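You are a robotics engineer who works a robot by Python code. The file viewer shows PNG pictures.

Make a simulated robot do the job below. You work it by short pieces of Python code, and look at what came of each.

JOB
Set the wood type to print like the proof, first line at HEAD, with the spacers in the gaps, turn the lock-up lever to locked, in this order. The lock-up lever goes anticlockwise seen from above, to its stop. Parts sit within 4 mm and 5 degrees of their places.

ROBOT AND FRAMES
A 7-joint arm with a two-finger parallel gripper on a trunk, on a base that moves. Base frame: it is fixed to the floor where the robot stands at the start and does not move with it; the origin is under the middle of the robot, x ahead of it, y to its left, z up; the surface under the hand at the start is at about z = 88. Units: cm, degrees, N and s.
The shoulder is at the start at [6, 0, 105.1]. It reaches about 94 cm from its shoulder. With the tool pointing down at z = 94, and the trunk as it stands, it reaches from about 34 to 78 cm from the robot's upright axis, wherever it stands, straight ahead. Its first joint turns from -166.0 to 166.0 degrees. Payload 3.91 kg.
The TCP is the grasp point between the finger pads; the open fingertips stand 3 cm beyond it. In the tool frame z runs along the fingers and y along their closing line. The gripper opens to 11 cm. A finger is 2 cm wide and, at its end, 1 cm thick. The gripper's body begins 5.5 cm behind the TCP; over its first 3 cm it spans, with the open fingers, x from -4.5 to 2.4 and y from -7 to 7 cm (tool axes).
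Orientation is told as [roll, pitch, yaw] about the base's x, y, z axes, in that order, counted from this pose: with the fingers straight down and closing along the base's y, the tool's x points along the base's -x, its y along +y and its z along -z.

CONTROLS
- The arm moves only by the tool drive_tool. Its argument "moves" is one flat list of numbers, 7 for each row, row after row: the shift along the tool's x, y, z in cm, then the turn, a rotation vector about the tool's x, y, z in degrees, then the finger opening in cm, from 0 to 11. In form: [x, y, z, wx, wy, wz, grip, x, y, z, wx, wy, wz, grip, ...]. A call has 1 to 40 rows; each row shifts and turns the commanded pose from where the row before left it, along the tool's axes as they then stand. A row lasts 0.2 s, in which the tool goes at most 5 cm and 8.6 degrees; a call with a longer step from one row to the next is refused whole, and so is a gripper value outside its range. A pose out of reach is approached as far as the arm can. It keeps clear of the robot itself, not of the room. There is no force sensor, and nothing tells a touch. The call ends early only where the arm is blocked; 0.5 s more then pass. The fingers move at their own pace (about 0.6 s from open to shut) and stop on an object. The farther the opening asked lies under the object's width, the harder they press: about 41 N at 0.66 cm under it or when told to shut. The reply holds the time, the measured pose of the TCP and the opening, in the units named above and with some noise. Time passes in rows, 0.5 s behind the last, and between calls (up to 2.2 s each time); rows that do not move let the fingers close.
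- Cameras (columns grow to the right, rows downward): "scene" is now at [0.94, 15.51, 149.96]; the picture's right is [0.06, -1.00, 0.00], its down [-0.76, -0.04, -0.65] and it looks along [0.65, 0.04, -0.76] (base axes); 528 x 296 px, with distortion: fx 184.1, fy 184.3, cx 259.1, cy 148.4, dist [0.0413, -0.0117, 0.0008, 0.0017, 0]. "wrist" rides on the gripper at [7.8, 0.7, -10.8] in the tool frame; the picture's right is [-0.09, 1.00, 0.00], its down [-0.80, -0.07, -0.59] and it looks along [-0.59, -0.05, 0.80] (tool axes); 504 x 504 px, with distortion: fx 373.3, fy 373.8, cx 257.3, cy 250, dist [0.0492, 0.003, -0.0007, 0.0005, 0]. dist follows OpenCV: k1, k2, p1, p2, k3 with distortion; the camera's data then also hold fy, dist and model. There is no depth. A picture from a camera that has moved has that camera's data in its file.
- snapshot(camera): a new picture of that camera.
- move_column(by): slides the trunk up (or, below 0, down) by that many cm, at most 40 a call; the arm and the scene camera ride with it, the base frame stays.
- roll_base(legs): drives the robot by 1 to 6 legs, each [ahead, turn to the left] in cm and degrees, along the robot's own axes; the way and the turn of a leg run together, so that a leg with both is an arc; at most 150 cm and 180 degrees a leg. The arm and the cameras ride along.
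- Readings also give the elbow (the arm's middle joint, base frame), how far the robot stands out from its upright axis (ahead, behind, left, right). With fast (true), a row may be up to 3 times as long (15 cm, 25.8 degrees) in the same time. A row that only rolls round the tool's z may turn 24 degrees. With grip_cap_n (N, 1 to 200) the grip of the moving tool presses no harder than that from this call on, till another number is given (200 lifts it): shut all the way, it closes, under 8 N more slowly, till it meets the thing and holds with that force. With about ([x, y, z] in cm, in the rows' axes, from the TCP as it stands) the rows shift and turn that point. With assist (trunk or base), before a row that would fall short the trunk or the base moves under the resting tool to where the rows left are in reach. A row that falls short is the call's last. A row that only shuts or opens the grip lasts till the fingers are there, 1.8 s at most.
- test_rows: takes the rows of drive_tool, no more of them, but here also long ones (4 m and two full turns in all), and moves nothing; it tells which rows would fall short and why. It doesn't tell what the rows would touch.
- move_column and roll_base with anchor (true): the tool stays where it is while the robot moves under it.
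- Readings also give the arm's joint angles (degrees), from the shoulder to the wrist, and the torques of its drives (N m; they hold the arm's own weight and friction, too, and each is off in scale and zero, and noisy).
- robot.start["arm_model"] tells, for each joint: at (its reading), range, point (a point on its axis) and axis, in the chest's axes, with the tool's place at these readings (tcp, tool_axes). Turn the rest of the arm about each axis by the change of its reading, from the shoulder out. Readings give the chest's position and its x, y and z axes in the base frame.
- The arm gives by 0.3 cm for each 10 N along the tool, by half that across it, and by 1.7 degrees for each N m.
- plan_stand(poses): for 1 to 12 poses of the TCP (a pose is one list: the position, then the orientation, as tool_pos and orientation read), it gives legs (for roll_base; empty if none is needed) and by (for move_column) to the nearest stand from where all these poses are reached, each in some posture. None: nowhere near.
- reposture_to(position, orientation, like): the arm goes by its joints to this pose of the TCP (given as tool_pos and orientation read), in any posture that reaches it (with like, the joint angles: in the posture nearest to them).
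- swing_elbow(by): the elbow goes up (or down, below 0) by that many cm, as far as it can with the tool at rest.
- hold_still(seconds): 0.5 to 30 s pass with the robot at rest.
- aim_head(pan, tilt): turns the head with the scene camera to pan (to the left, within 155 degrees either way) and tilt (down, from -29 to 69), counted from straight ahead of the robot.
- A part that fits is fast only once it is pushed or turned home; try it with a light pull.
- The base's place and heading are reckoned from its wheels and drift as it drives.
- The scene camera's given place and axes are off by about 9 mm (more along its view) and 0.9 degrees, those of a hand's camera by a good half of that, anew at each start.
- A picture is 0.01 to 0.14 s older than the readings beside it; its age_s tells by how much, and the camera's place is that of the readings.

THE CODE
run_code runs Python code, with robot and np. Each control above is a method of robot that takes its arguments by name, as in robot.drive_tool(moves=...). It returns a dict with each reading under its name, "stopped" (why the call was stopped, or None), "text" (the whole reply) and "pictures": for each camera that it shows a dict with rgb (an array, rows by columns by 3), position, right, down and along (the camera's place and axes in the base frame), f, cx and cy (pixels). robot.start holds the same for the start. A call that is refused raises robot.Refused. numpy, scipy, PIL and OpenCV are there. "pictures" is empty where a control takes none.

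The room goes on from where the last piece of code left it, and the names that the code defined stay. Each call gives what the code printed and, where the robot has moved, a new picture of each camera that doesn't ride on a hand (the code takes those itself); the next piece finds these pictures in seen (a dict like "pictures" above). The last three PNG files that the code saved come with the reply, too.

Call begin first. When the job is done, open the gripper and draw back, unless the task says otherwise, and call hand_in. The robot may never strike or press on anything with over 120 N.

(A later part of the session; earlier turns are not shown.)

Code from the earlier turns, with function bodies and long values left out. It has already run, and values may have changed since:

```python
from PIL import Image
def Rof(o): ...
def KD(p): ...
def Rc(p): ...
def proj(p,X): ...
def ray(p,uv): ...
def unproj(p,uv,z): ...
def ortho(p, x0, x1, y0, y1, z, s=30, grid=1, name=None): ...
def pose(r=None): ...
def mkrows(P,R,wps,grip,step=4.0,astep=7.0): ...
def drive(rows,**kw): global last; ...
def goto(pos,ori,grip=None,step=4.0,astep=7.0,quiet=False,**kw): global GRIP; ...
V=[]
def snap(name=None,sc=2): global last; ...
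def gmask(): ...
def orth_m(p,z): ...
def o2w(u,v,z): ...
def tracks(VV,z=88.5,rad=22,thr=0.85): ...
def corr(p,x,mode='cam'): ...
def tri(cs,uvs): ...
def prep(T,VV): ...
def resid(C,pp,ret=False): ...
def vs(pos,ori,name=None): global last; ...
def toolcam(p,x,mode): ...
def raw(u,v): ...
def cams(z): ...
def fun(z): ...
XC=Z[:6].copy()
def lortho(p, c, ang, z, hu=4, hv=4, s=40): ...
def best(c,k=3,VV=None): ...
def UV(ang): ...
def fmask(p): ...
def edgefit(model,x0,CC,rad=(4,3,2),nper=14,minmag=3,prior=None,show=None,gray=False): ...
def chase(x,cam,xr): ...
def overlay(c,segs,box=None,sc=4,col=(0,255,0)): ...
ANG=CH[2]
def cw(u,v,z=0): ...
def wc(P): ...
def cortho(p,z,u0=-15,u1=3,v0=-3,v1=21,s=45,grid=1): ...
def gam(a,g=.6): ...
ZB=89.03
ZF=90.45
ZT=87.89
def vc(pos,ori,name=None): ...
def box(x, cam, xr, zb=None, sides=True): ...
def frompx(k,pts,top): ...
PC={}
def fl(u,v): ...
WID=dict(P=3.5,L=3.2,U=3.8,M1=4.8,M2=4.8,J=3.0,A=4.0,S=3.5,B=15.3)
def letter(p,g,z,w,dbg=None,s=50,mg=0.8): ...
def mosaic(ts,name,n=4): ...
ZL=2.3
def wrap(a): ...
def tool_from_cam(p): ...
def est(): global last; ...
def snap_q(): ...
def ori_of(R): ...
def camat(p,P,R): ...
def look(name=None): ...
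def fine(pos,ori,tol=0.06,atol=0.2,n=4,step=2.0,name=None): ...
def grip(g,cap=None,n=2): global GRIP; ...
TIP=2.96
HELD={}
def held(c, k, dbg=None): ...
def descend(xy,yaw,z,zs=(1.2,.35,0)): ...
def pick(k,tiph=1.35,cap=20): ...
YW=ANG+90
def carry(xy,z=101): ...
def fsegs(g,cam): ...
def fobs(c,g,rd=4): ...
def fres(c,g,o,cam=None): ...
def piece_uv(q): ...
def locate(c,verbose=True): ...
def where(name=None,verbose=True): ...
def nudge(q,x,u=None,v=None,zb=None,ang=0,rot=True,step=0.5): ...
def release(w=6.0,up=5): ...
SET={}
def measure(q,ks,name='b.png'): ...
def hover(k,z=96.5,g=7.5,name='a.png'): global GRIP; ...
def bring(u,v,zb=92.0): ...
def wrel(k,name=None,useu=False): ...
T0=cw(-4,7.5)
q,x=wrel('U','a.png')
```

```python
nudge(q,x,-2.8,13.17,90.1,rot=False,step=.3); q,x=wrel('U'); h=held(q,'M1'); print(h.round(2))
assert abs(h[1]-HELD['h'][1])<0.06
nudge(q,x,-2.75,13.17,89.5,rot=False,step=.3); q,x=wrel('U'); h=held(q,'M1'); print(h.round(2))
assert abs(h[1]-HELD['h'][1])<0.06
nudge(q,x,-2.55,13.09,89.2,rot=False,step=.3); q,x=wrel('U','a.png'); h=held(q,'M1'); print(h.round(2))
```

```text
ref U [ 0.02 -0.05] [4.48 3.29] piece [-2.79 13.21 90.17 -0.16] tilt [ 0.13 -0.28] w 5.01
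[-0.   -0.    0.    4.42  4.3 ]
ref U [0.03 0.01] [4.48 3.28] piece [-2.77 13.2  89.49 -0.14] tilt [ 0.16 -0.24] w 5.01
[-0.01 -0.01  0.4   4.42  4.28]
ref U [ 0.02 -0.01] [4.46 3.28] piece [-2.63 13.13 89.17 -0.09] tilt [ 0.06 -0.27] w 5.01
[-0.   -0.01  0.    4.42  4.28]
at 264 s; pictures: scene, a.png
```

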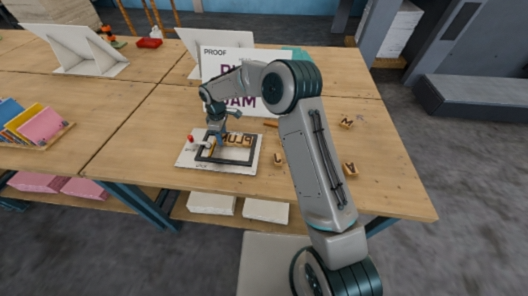

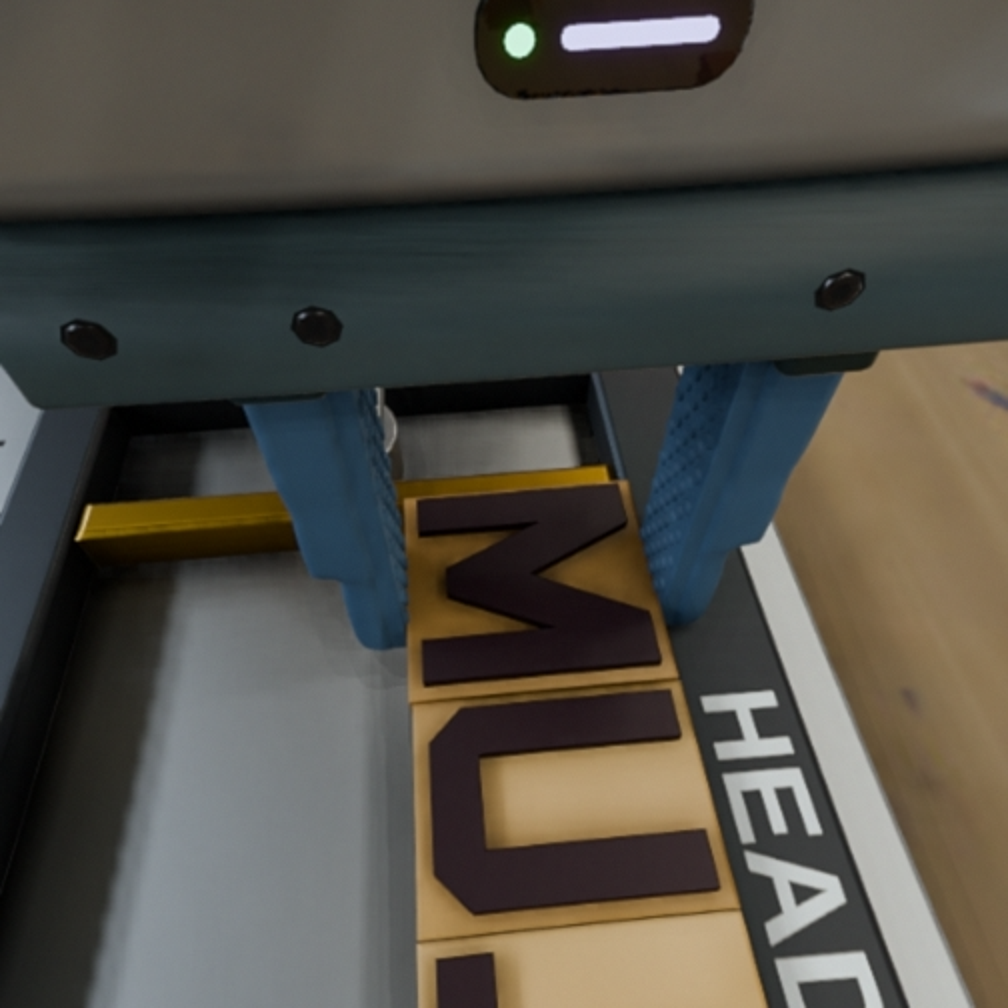

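```python
nudge(q,x,-2.54,None,None,rot=False,step=.3); q,x=wrel('U')
release()
T0=cw(-4,7.5); goto([T0[0],T0[1],103],[0,0,YW],grip=11)
q=locate(look()); SET['M1']=[-2.56,13.1]; measure(q,['P','L','U','M1'],None)
Image.fromarray(gam(cortho(q,ZB+2.2,-14,3,-2,18,s=50))).save('b.png')
goto([56,30,110],[0,0,20])
goto([56,28,112],[0,-35,-7]); C1=look('a.png')
goto([60,8,110],[0,-35,25]); C2=look('c.png')
```

```text
ref U [0.02 0.05] [4.47 3.28] piece [-2.580e+00  1.312e+01  8.917e+01 -6.000e-02] tilt [ 0.18 -0.26] w 5.01
width 5.98
at [63.97, 41.42, 103.24] [-0.1, 0.1, 81.6] w 10.99 j [-14.3, 31.7, 28.2, 88.2, -16.1, 64.0, -40.5]
  loc [ 0.01 -0.07 -0.   -0.    0.   -0.03] [45  0  0 45  0] res 0.12
P [-2.49  1.91 -4.2 ] [4.39 2.82] v edges 0.11 3.71
L [-2.6   5.15  0.  ] [4.46 2.64] v edges 3.55 6.75
U [-2.6   8.67  0.  ] [4.44 3.26] v edges 6.77 10.57
M1 [-2.59 12.99  0.4 ] [4.38 4.24] v edges 10.59 15.39
at [56.35, 30.26, 109.41] [0.3, -0.2, 20.0] w 10.99 j [-9.8, 9.3, 17.5, 107.1, -2.8, 63.8, 3.4]
at [56.01, 27.93, 112.13] [0.1, -34.9, -7.0] w 10.99 j [-9.1, -7.2, 20.9, 126.8, -29.1, 33.0, 53.4]
at [59.95, 7.84, 110.0] [0.2, -35.2, 24.8] w 10.99 j [-18.1, 0.5, -33.6, 123.2, 42.2, 37.9, -74.9]
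at 275 s; pictures: scene, b.png, a.png, c.png
```

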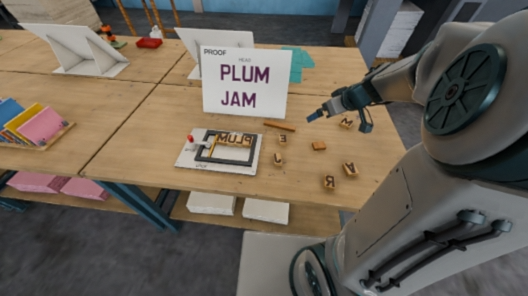

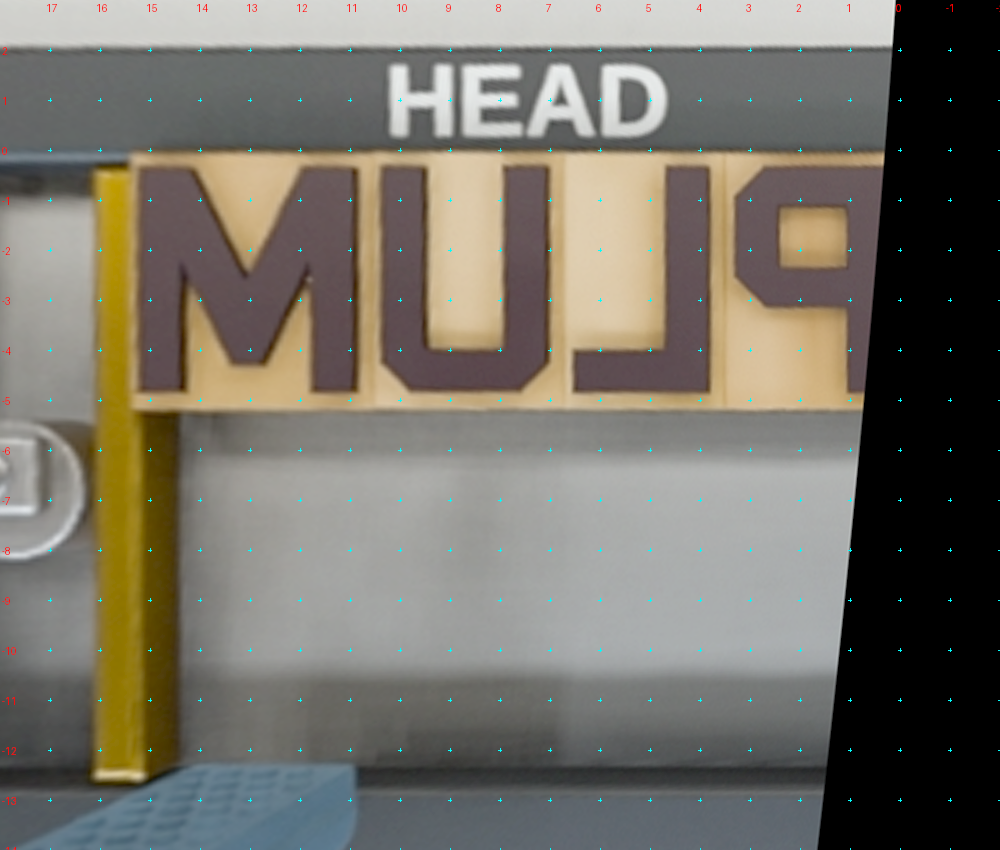

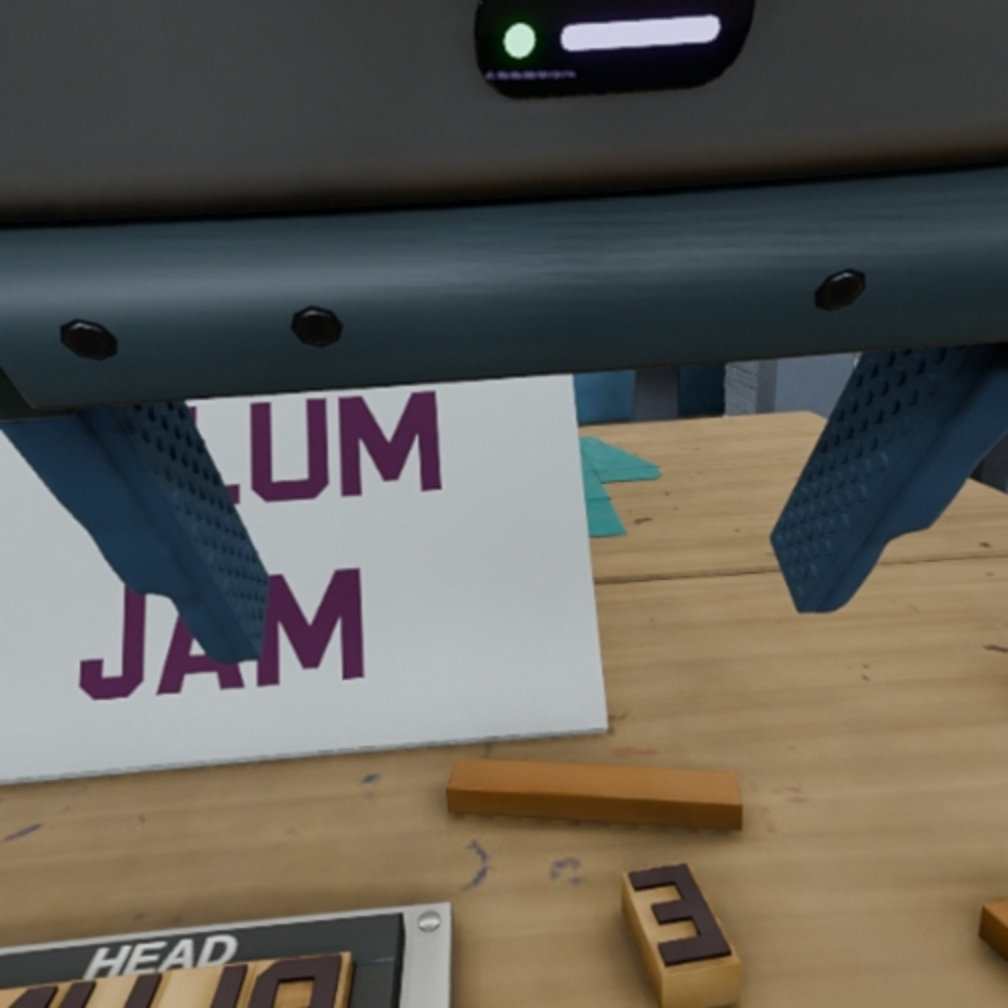

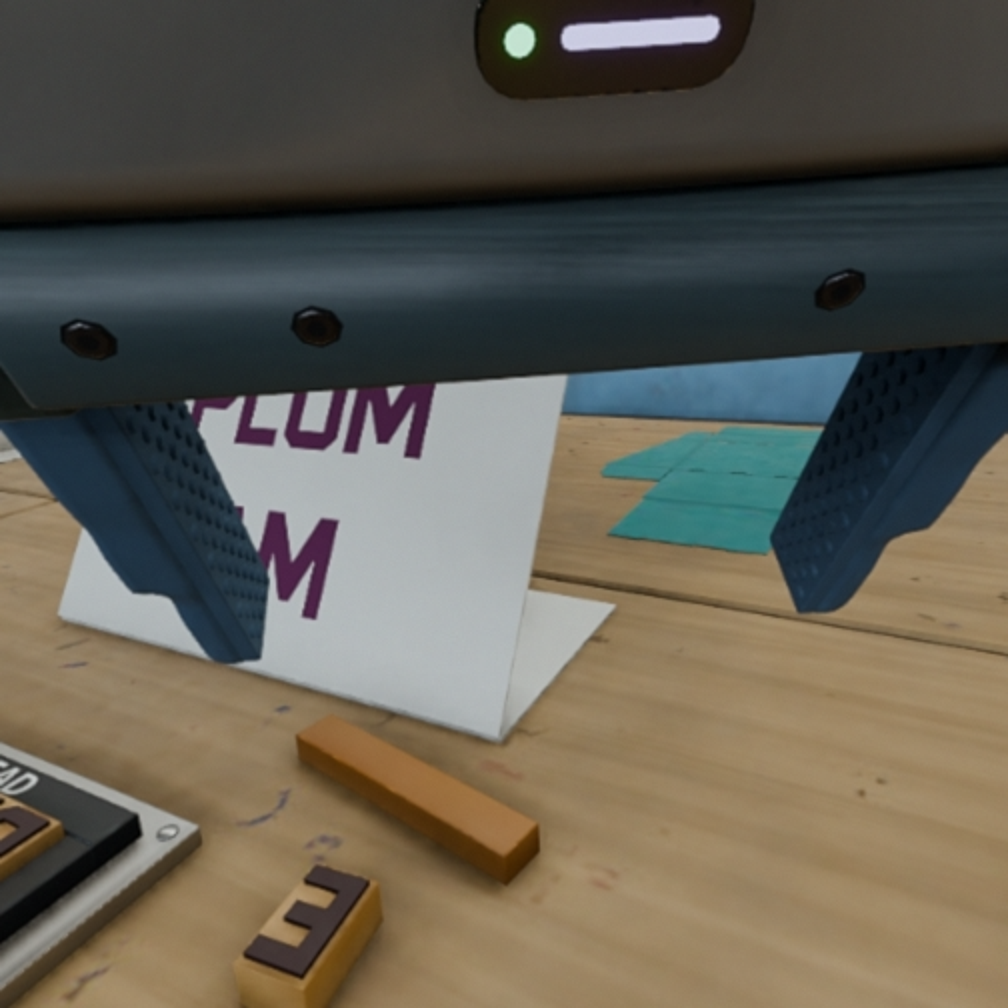

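```python
Pa=tri([C1,C2],[fl(608,730),fl(501,740)]); Pb=tri([C1,C2],[fl(442,489),fl(421,458)]); Pc=tri([C1,C2],[fl(365,677),fl(317,619)]); Pd=tri([C1,C2],[fl(359,568),fl(339,519)])
Pe=unproj(C1,[fl(0,780)],Pa[2])[0]
print(Pa,Pb,Pc,Pd,Pe)
Pts=np.array([Pa,Pb,Pc,Pd,Pe]); m=Pts.mean(0); nrm=np.linalg.svd(Pts-m)[2][2]; nrm*=-np.sign(nrm[0]); print(nrm,np.degrees(np.arcsin(nrm[2])),(Pts-m)@nrm)
B=PC['B']; print(B)
for yaw in(70.4,-109.6):
    R=Rof([0,0,yaw]); T=np.array([B[0],B[1],ZT+.7+TIP])
    for z,xs,ys in((-5.5,(-4.5,2.4),7),(-8.5,(-4.5,2.4),9),(-10,(6,10),3.5)):
        print(yaw,z,min((T+R@[a,b,z]-m)@nrm for a in xs for b in(-ys,ys)).round(1))
q=robot.snapshot(camera='scene')['pictures']['scene']
Image.fromarray(q['rgb']).crop((180,30,400,180)).resize((1320,900),Image.BICUBIC).save('s.png')
```

```text
[81.93628476 17.89041154 88.19752703] [ 91.06394335  26.10303036 102.31918255] [85.96233492 32.4602744  92.15023645] [89.50943466 32.10165076 98.11103971] [87.5191329  54.60313506 88.19752703]
[-0.86512603  0.13188869  0.48390323] 28.940639701269255 [-0.10065175 -0.08056054  0.25063647  0.01910169 -0.08852587]
[ 75.95326666  20.96721354 -19.56148256   2.49396978  15.27059588
  89.74845782  87.88270823]
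70.4 -5.5 3.0
70.4 -8.5 2.7
70.4 -10 9.9
-109.6 -5.5 3.4
-109.6 -8.5 3.1
-109.6 -10 7.3
at 275 s; pictures: s.png
```

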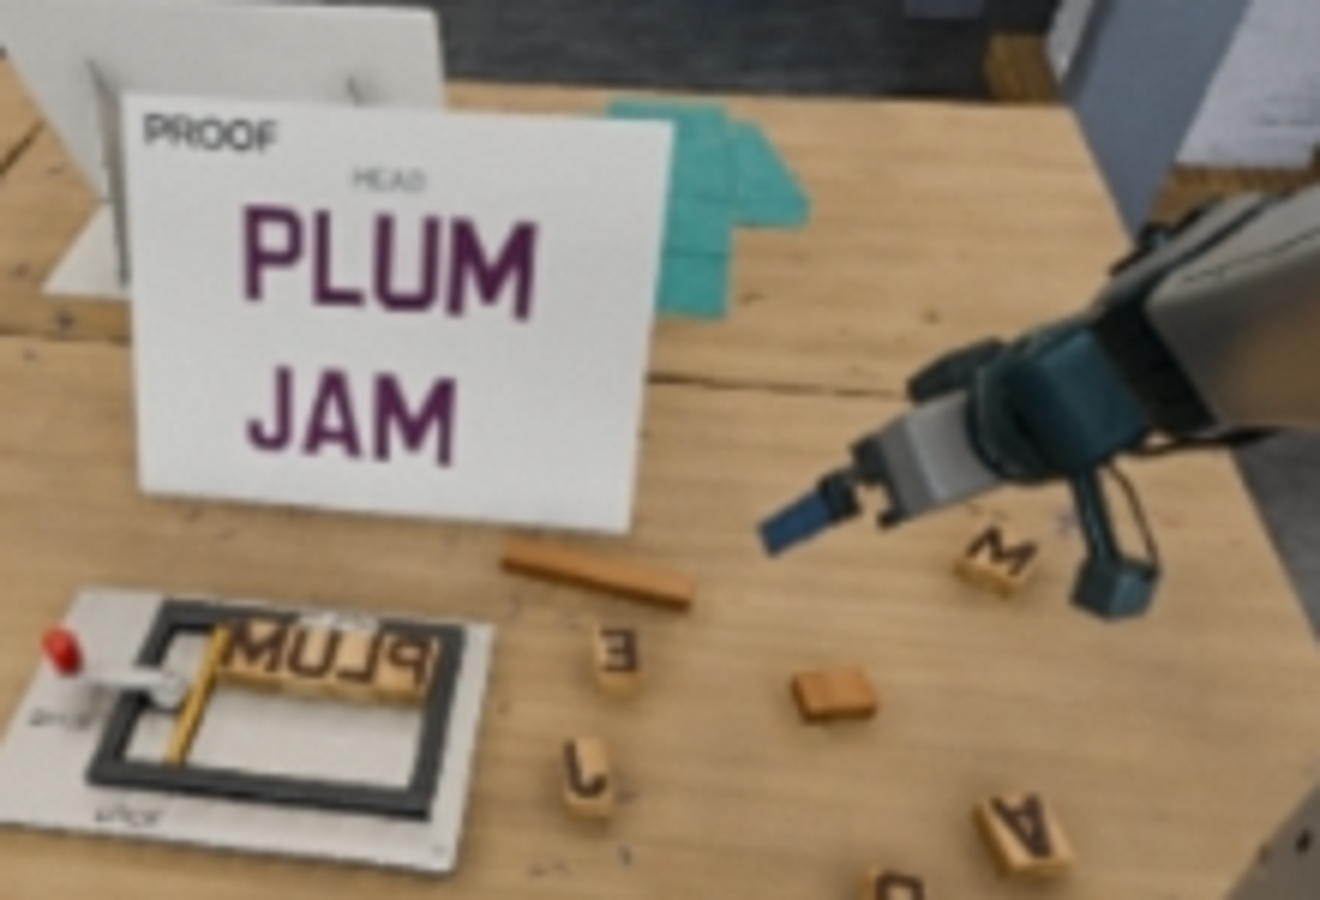

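```python
goto([60,10,104],[0,0,60],grip=4.6)
Ub,Lb=UV(B[2]); TB=np.array([B[0],B[1],0])-0.9*Lb; yb=B[2]+90
goto([TB[0]-4,TB[1]+1,101],[0,0,yb]); goto([TB[0],TB[1],96],[0,0,yb],step=1.5)
c=look('a.png')
x,e,n_=edgefit(box,B,[c],rad=(6,3,2),nper=20,prior=[1,1,5,.02,.02,.01,.01]); print(x.round(2),e,n_,B.round(2))
Image.fromarray(overlay(c,box(x,c['position'],None),None,2)).save('a.png')
```

```text
at [59.89, 9.97, 103.95] [0.1, 0.7, 60.1] w 6.0 j [-24.0, 16.0, -30.1, 110.0, 8.9, 56.7, -75.0]
at [71.89, 21.09, 101.33] [-0.1, -0.2, 70.2] w 4.61 j [-26.8, 33.9, -23.1, 86.7, 14.4, 62.3, -74.7]
at [75.49, 20.22, 95.87] [-0.1, -0.2, 70.8] w 4.61 j [-22.9, 42.1, -20.7, 81.3, 16.3, 59.3, -76.8]
[ 76.09  20.94 -19.1    2.53  15.27  89.75  87.88] 0.1496571809482186 77 [ 75.95  20.97 -19.56   2.49  15.27  89.75  87.88]
at 281 s; pictures: scene, a.png
```

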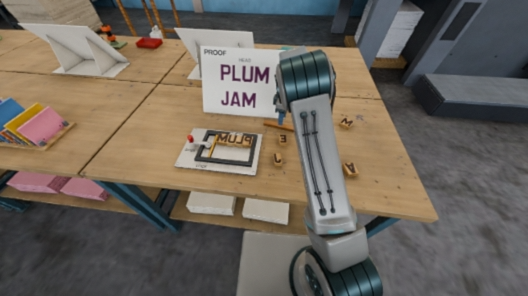

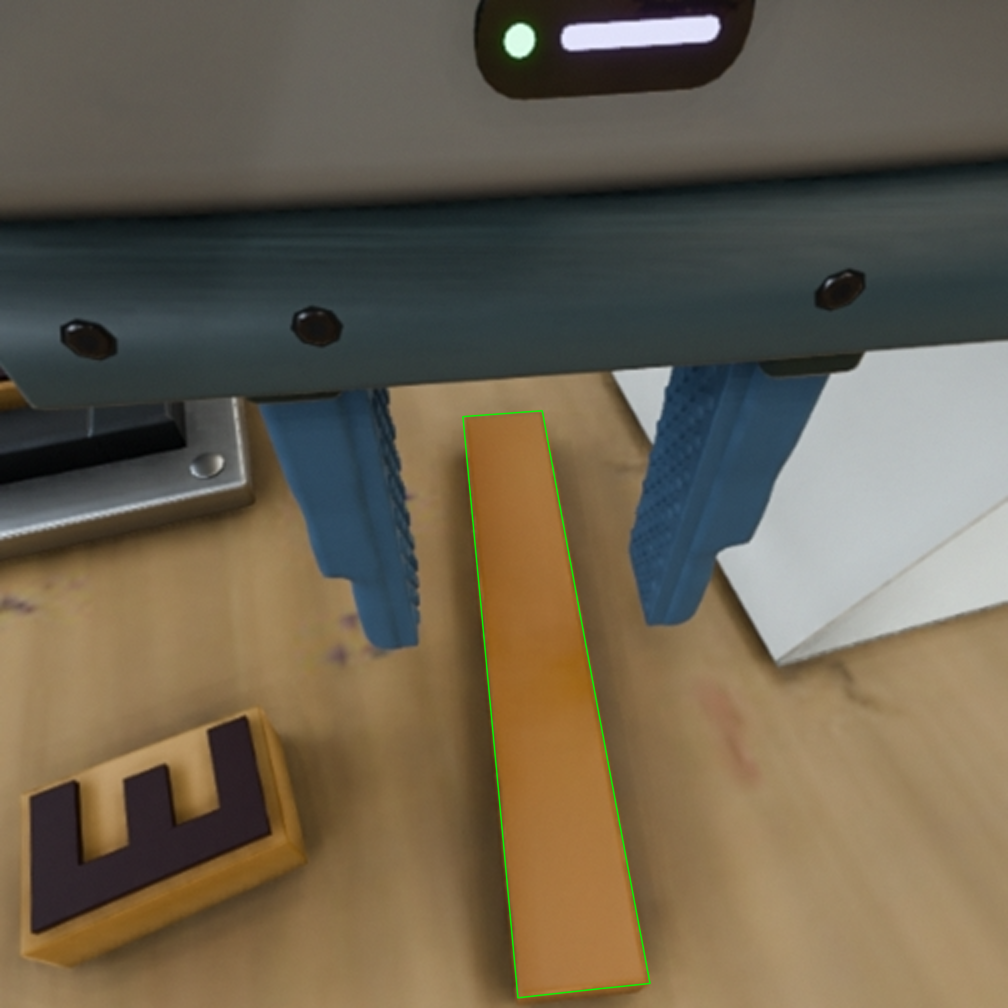

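```python
B=x.copy(); Ub,Lb=UV(B[2]); TB=np.array([B[0],B[1],0])-0.85*Lb; yb=B[2]+90
HS=1.86
def heldbox(c,g,hw,name=None):
    q=camat(c,np.zeros(3),Rof([0,0,90]))
    x,e,n_=edgefit(box,[g[0],g[1],g[2],hw[0],hw[1],HELD['bot']+HS,HELD['bot']],[q],rad=(7,3,2),nper=24,prior=[1,1,5,.05,.1,.005,.005])
    if name: Image.fromarray(overlay(q,box(x,q['position'],None),None,2)).save(name)
    print('held',x.round(2),round(e,2),n_); return x
c=descend(TB[:2],yb,ZT+0.6+TIP); z0=c['P'][2]
grip(0,cap=25); c=look(); HELD['bot']=ZT-(z0+c['P'][2])/2; HELD['k']='B'
h0=heldbox(c,[0,.85,0],(2.5,15.3))
goto(c['P']+[0,0,2],[0,0,yb],step=1,quiet=True); goto(c['P']+[-2,0,7],[0,0,yb],step=2,quiet=True)
c=look(); h1=heldbox(c,h0,(2.5,15.3),'a.png'); HELD['h']=h1
```

```text
down [75.86 20.23 91.43] want [75.82 20.13 91.45] [-0.09 -0.2  70.63]
width 2.45
held [-0.03  0.82  0.03  2.52 15.3  -1.69 -3.55] 0.14 44
held [-0.05  0.67  0.14  2.51 15.3  -1.69 -3.55] 0.06 47
at 289 s; pictures: scene, a.png
```

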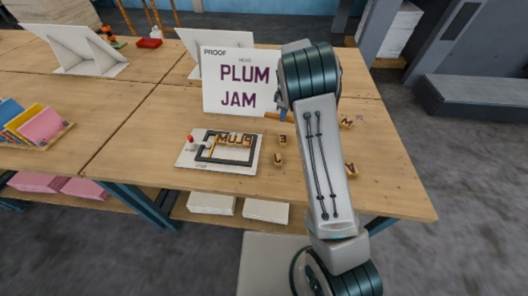

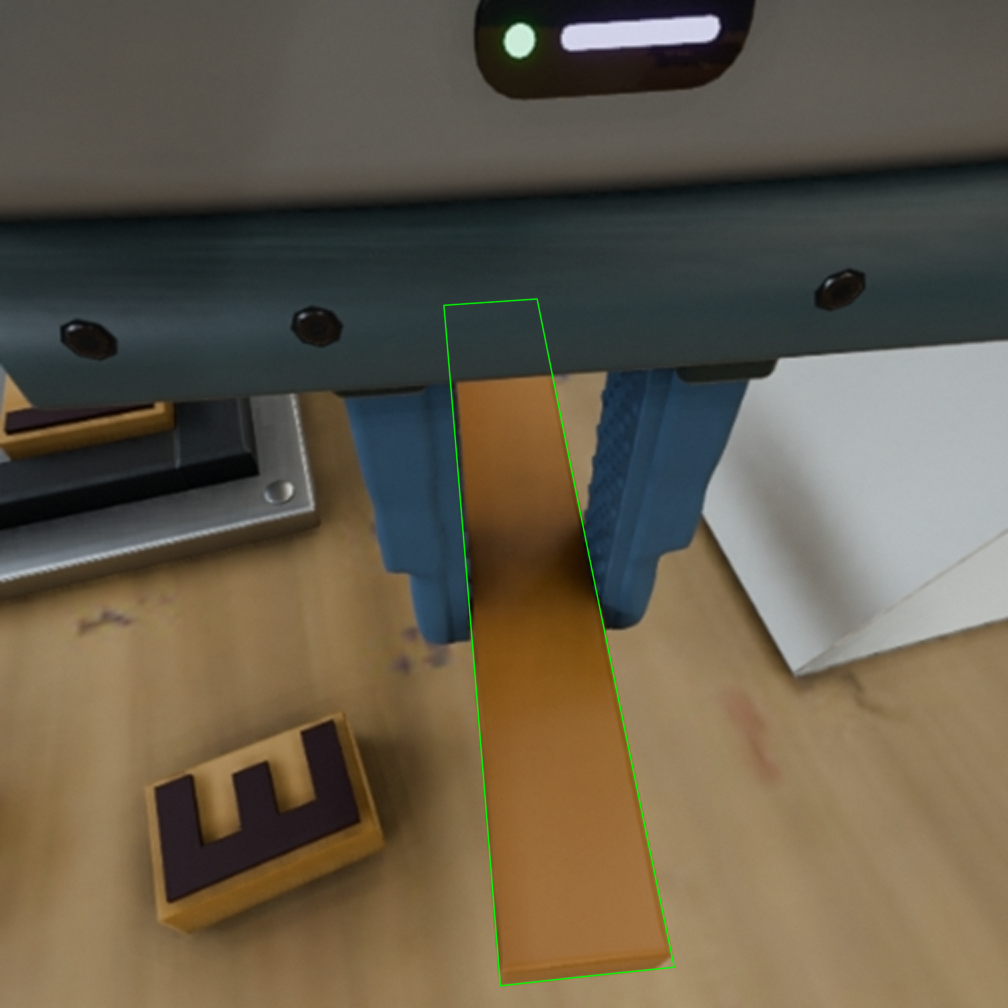

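```python
HELD['h']=h0
goto([68,22,101],[0,0,yb])
q,x=bring(-8.4,7.88-0.82,zb=92.2)
def wrel2(ks,name=None):
    q=locate(look(name),True); ds=[]
    for k in ks:
        g=SET[k]; m=letter(q,[*cw(g[0],g[1])[:2],ANG],ZB+ZL,WID[k],None,mg=0.1); ds.append(np.r_[np.array(g[:2])-wc(m[:2]),m[3:]])
    print(np.round(ds,2).tolist(),'piece',piece_uv(q).round(2),'tilt',ori_of(q['R'])[:2].round(2)); return q,piece_uv(q)
SET['P']=np.array([-2.58,1.83,0]); SET['L']=np.array([-2.58,5.23,0]); SET['U']=np.array([-2.58,8.75,0]); SET['M1']=np.array([-2.58,13.07,0])
q,x=wrel2(['P','L'],'a.png')
```

```text
at [68.06, 22.05, 100.95] [0.0, 0.1, 71.0] w 2.45 j [-29.4, 28.8, -22.7, 95.4, 12.5, 58.3, -73.2]
at [59.68, 41.62, 101.18] [-0.2, -0.4, 81.3] 2.45 [-49.0, 26.0, -16.7, 98.3, 8.9, 56.6, -57.2]
down [59.88 41.72 95.79] want [59.8  41.73 95.75] [-0.12 -0.35 81.82]
  loc [-0.17 -0.02 -0.   -0.    0.    0.01] [21  0  0  0  0] res 0.1
piece u,v,zbot,ang [-8.51  7.88 92.25  0.18] tilt [-0.12 -0.35] w 2.45
  loc [-0.17 -0.02 -0.   -0.    0.    0.01] [21  0  0  0  0] res 0.08
[[0.04, -0.08, 4.53, 3.1], [0.05, -0.07, 4.56, 2.65]] piece [-8.51  7.88 92.25  0.18] tilt [-0.12 -0.35]
at 298 s; pictures: scene, a.png
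```

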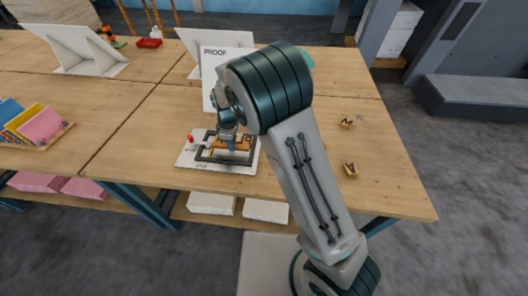

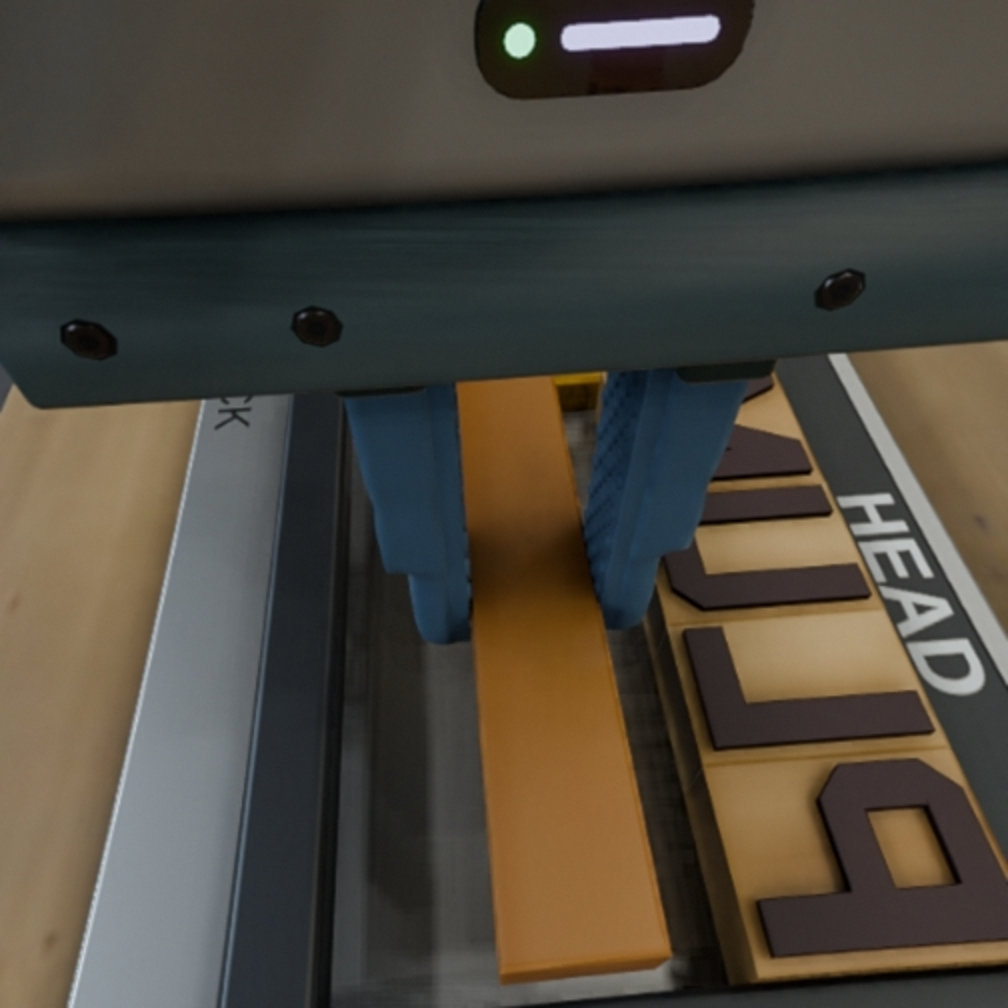

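```python
q,x=wrel('P')
nudge(q,x,-8.45,7.88,90.75,rot=False); q,x=wrel('P','a.png')
Image.fromarray(gam(cortho(q,ZF,-13,0,-1,8,s=70))).save('b.png')
```

```text
ref P [ 0.05 -0.08] [4.52 3.1 ] piece [-8.51  7.8  92.25  0.18] tilt [-0.12 -0.35] w 2.45
ref P [ 0.1 -0.1] [4.5 3.1] piece [-8.47  7.92 90.78  0.15] tilt [-0.17 -0.35] w 2.45
at 300 s; pictures: scene, a.png, b.png
```

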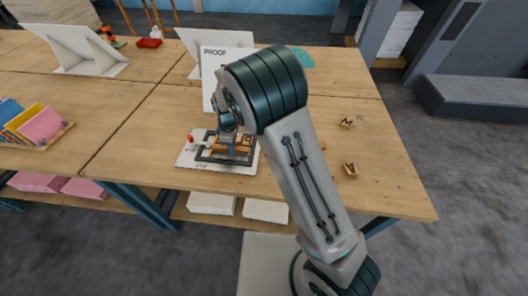

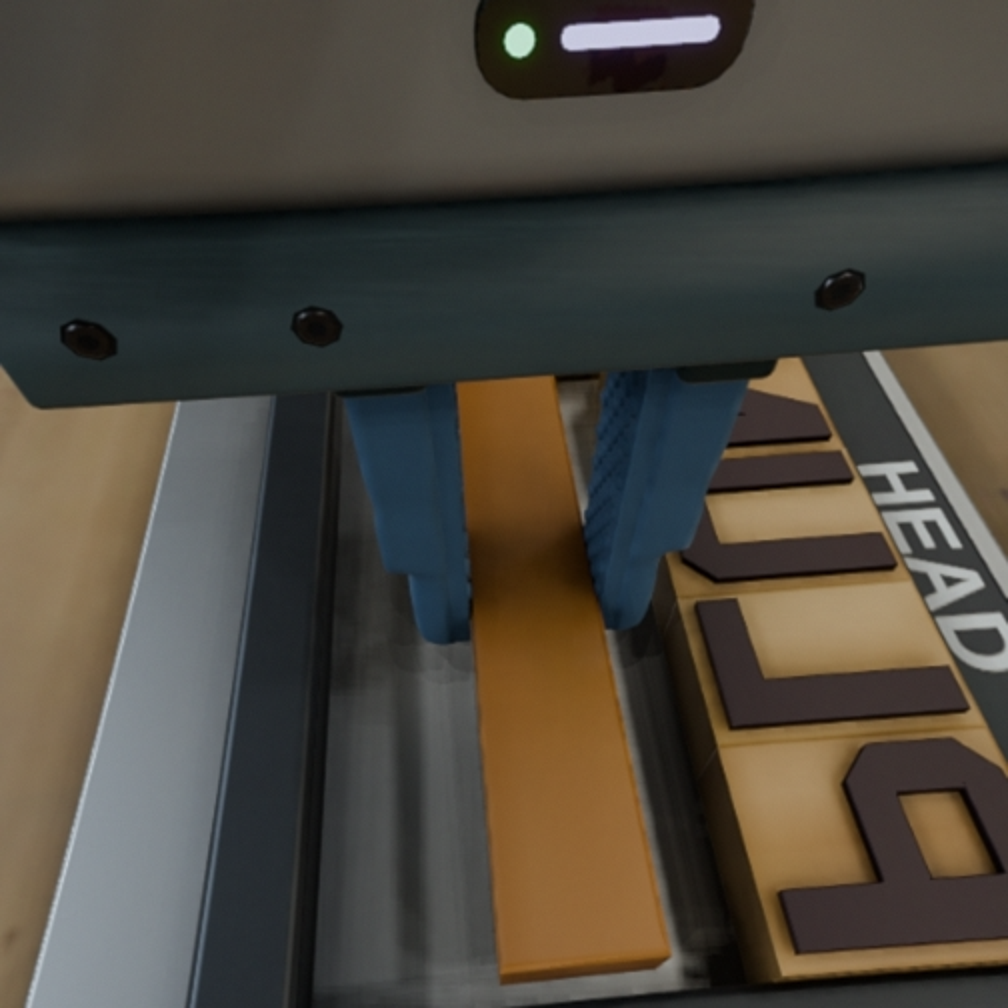

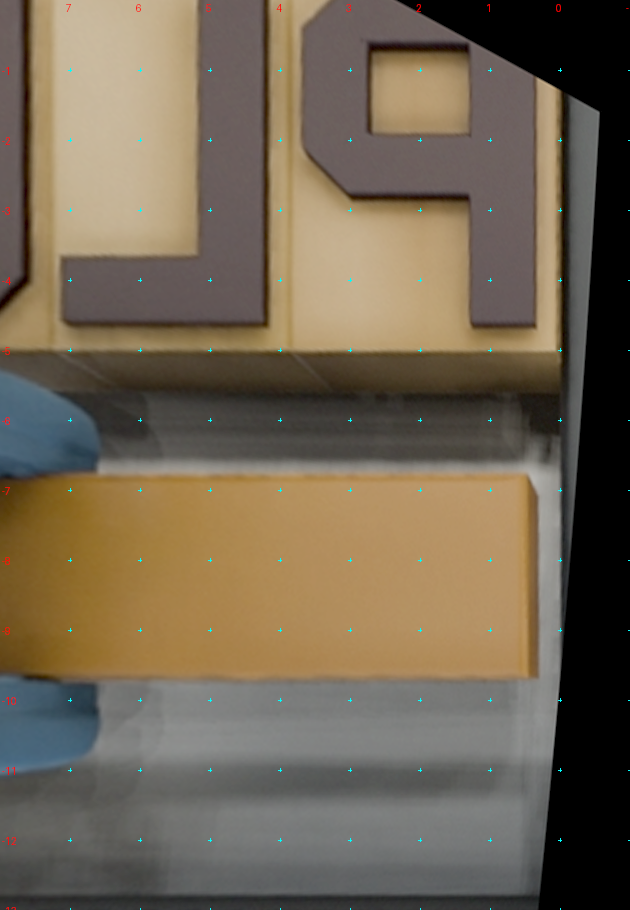

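```python
nudge(q,x,-8.45,7.77,90.55,rot=False,step=.3); q,x=wrel('P')
im0=q['rgb'].astype(float)
nudge(q,x,-8.45,7.77,90.0,rot=False,step=.3); q,x=wrel('P','a.png'); heldbox(q,h1,(2.5,15.3))
```

```text
ref P [0.07 0.  ] [4.42 3.09] piece [-8.34  7.87 90.41  0.15] tilt [-0.17 -0.33] w 2.45
ref P [ 0.17 -0.01] [4.29 3.12] piece [-8.52  7.67 90.07  0.15] tilt [-0.17 -0.32] w 2.45
held [-3.00e-02  8.00e-01  1.00e-02  2.49e+00  1.53e+01 -1.69e+00 -3.55e+00] 0.07 46
at 303 s; pictures: scene, a.png
```

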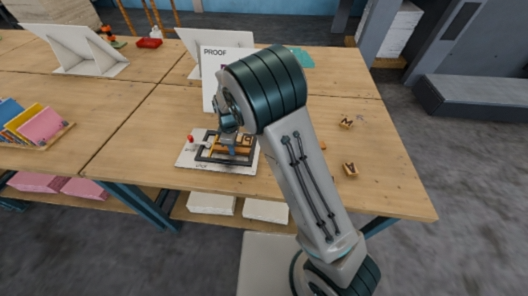

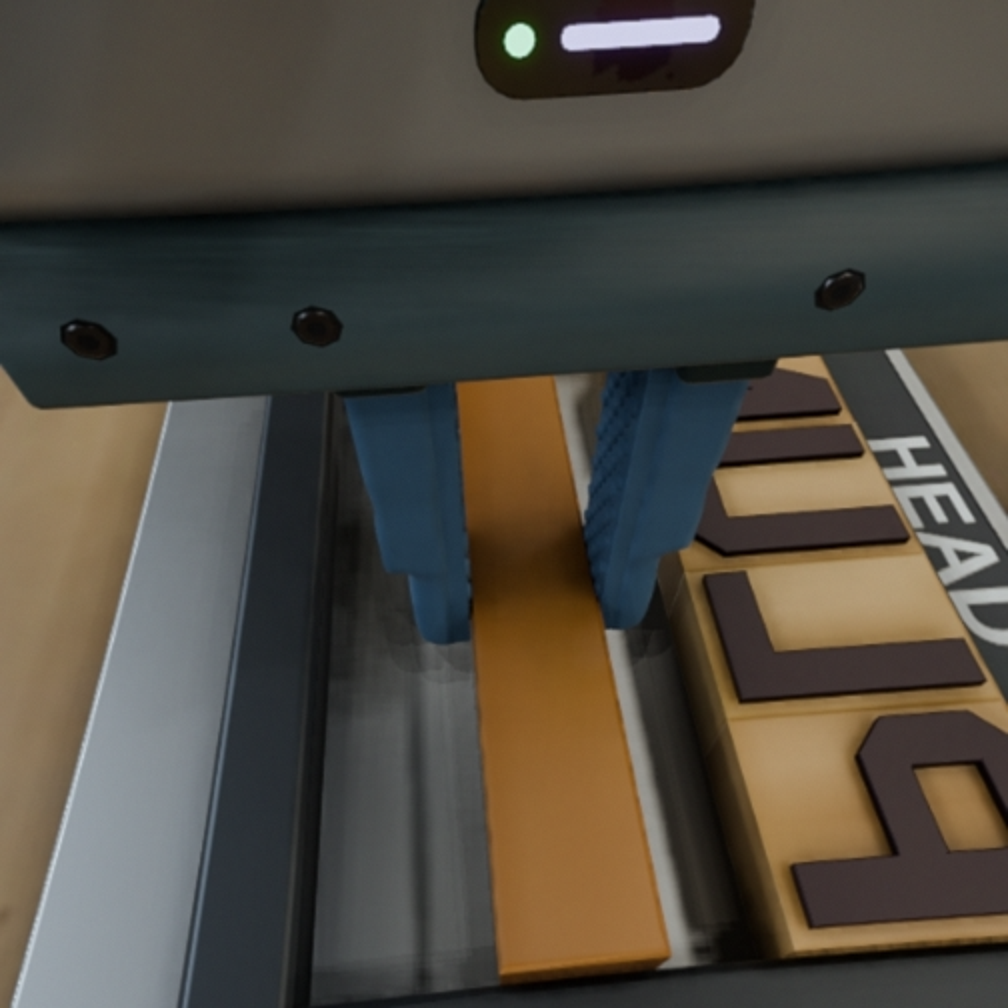

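```python
nudge(q,x,-8.45,7.76,89.4,rot=False,step=.3); q,x=wrel('L')
nudge(q,x,None,None,89.1,rot=False,step=.3); q,x=wrel('L'); heldbox(q,h1,(2.5,15.3))
release(3.3,up=7)
q=locate(look('a.png'))
Image.fromarray(gam(cortho(q,ZB+HS,-14,1,-1,18,s=55))).save('b.png')
```

```text
ref L [0.02 0.04] [4.53 2.66] piece [-8.36  7.79 89.34  0.12] tilt [-0.07 -0.4 ] w 2.45
ref L [0.03 0.03] [4.55 2.68] piece [-8.39  7.79 89.14  0.12] tilt [-0.12 -0.38] w 2.45
held [-3.00e-02  8.00e-01  1.00e-02  2.48e+00  1.53e+01 -1.69e+00 -3.55e+00] 0.1 46
width 3.33
  loc [ 0.   -0.    0.   -0.01  0.    0.06] [34  0  0  0  0] res 0.13
at 308 s; pictures: scene, a.png, b.png
```

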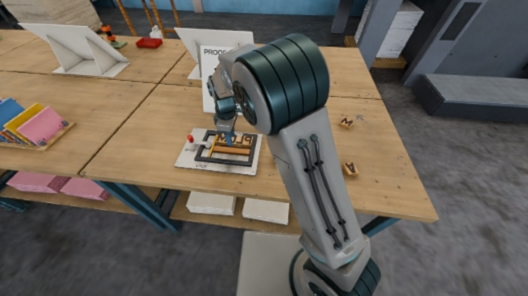

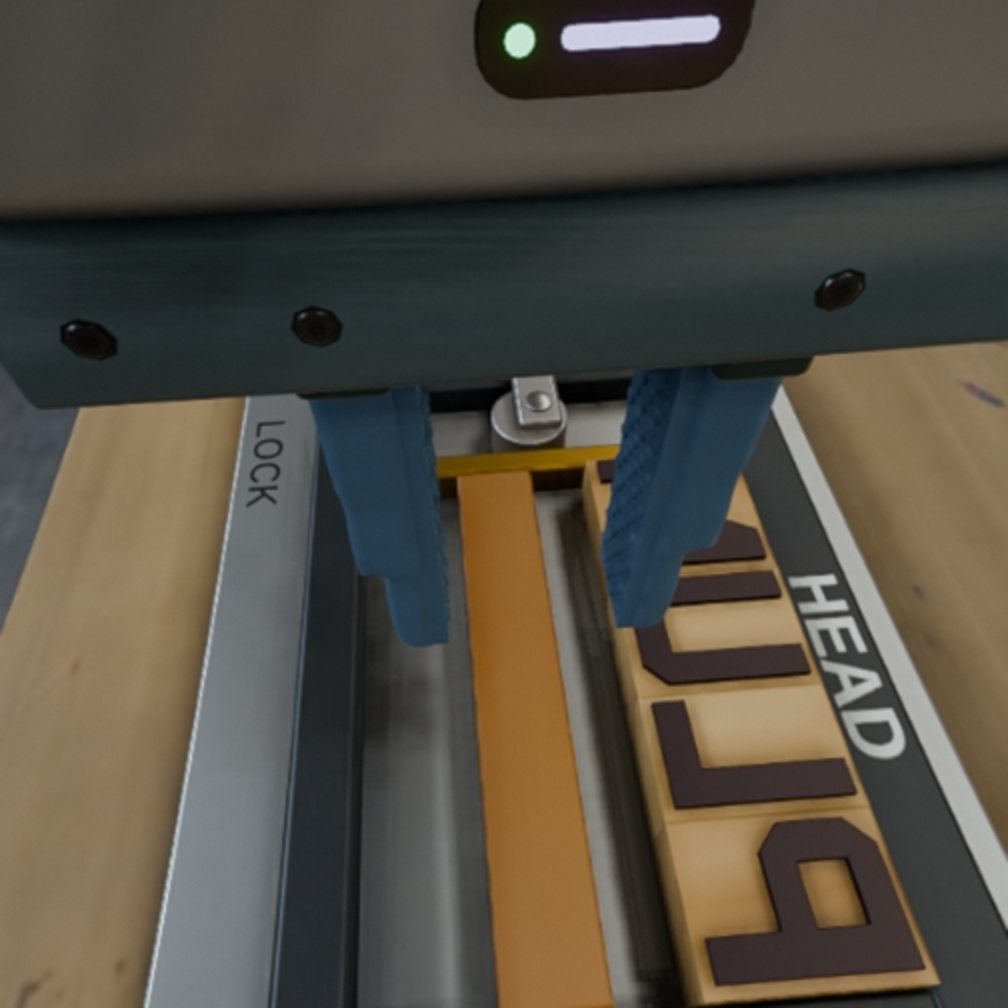

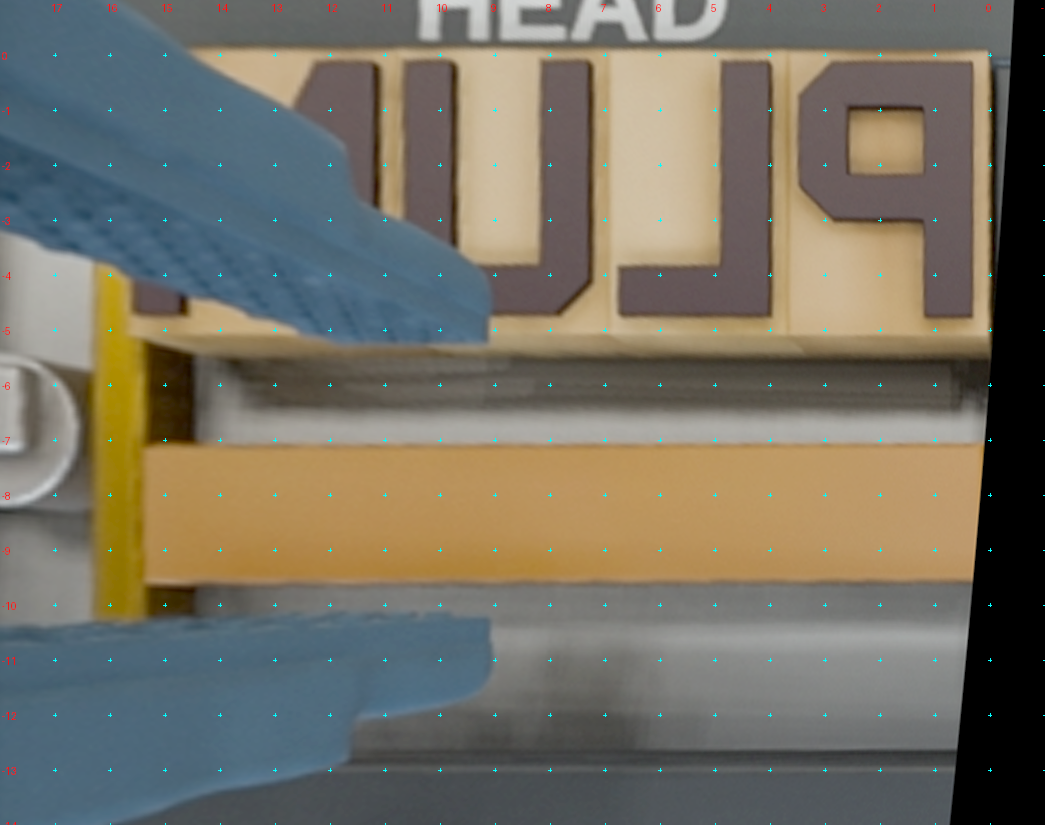

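```python
tc=toolcam(V[0],XC,0)
for pts in ([((1255,117),-2.975),((1032,136),-.985)],[((1188,140),-2.975),((972,153),-.985)]):
    cs=[]
    for uv,y in pts:
        c_=dict(tc); c_['position']=tc['position']-np.array([0,y,0]); cs.append(c_)
    print('step',tri(cs,[raw(*uv) for uv,y in pts]).round(2))
grip(0,cap=15)
T0=cw(-11.25,7.75)
goto([T0[0],T0[1],96],[0,0,YW],step=1.5)
HELD['h']=np.zeros(3); HELD['bot']=-TIP
c=descend(T0[:2],YW,ZF+0.6+TIP,zs=(.5,0))
q,x=where('a.png')
```

```text
step [ 1.   -1.43 -0.01]
step [ 0.86 -1.    0.46]
width 0.01
at [57.15, 42.8, 95.9] [-0.3, 0.3, 81.3] w 0.01 j [-52.7, 28.3, -17.4, 104.6, 10.4, 48.6, -55.8]
down [57.06 42.89 94.02] want [57.08 42.83 94.01] [ 0.19  0.18 81.85]
  loc [-0.01 -0.   -0.   -0.    0.    0.  ] [1 0 0 0 0] res 0.07
piece u,v,zbot,ang [-11.29   7.8   91.06   0.21] tilt [0.14 0.19] w 0.01
at 315 s; pictures: scene, a.png
```

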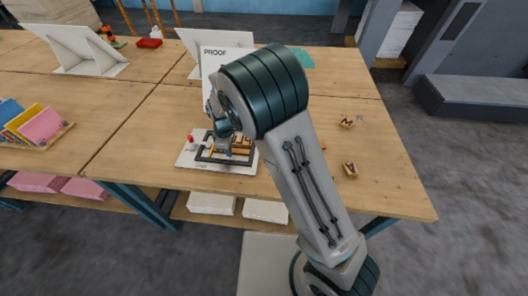

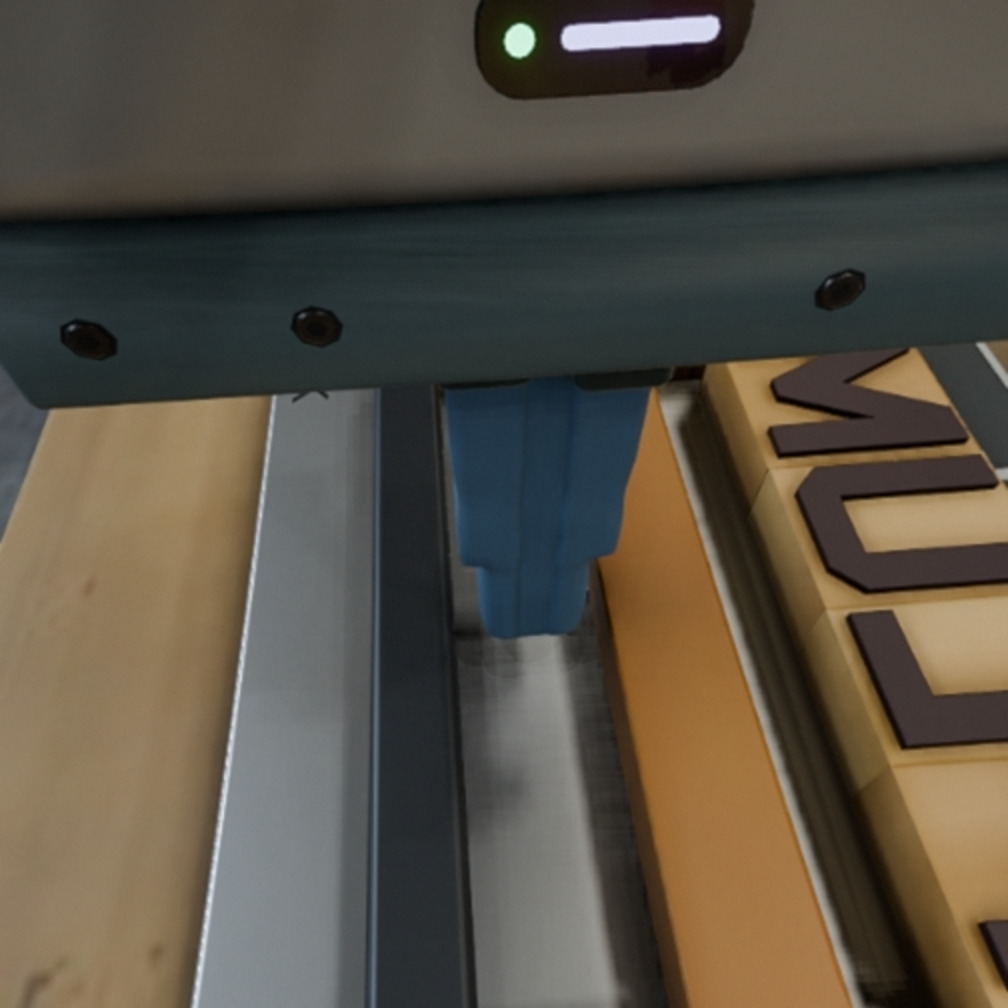

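```python
nudge(q,x,-11.25,7.75,89.75,rot=False); q,x=where()
nudge(q,x,-8.9,7.75,89.75,rot=False,step=.4); q,x=wrel('L','a.png',useu=True)
Image.fromarray(gam(cortho(q,ZB+HS,-14,-1,-1,14,s=70))).save('b.png')
```

```text
no edges
piece u,v,zbot,ang [-11.27   7.7   89.77   0.22] tilt [0.15 0.12] w 0.01
reference off [ 0.4436389 -0.0338531] [64.85369499 39.17272494 -9.16079969  3.80504196  2.71011548]
Traceback (most recent call last):
  File "code54", line 3, in <module>
    nudge(q,x,-8.9,7.75,89.75,rot=False,step=.4); q,x=wrel('L','a.png',useu=True)
                                                      ~~~~^^^^^^^^^^^^^^^^^^^^^^^
  File "code40", line 6, in wrel
    if np.abs(d).max()>0.35: print('reference off',d,m); raise RuntimeError('ref')
                                                         ^^^^^^^^^^^^^^^^^^^^^^^^^
RuntimeError: ref
at 319 s; pictures: scene, a.png
```

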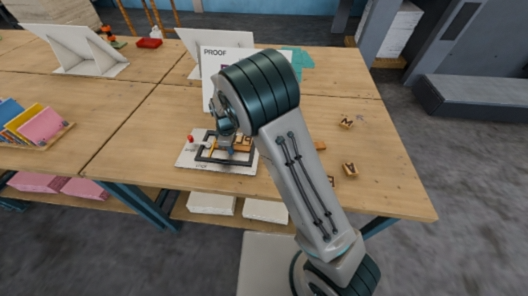

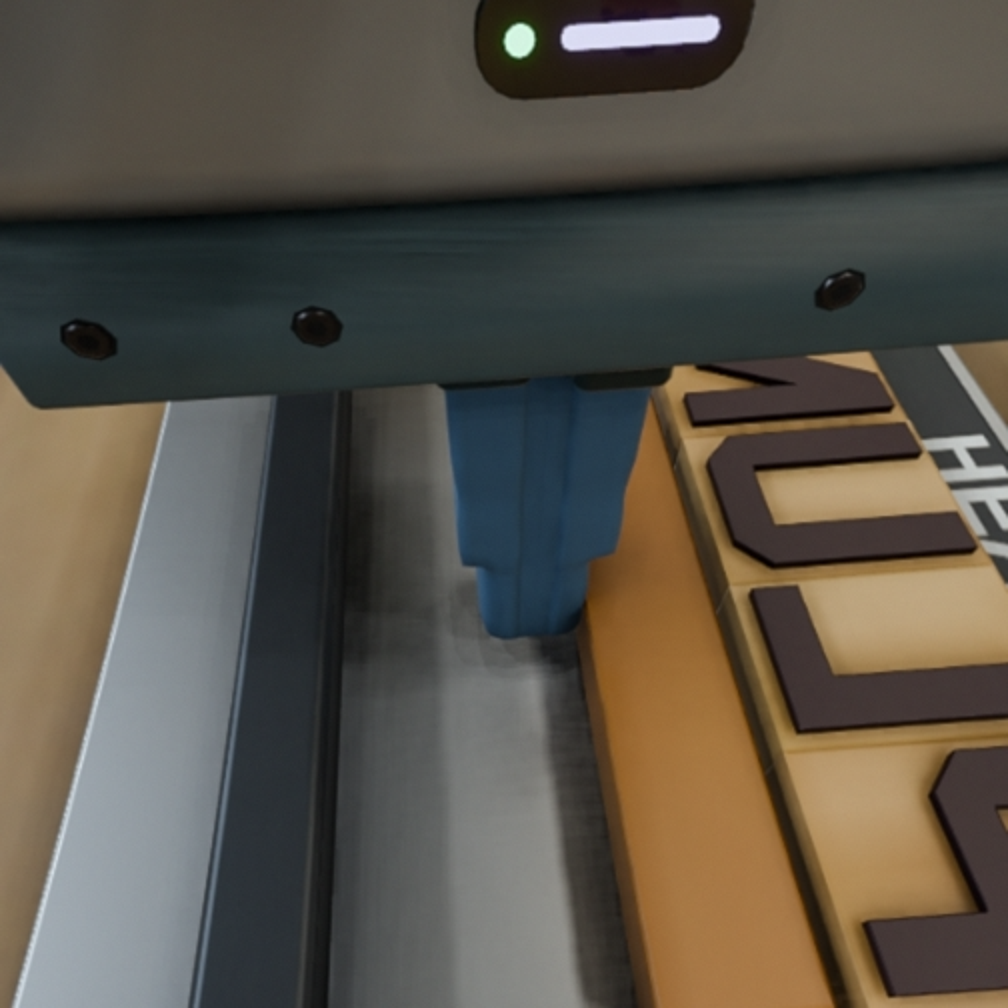

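```python
q,x=wrel('U',useu=True)
Image.fromarray(gam(cortho(q,ZB+HS,-14,-1,-1,14,s=70))).save('b.png')
```

```text
ref U [ 0.05 -0.07] [4.57 3.39] piece [-8.96  7.72 89.8   0.23] tilt [0.18 0.13] w 0.01
at 319 s; pictures: scene, b.png
```

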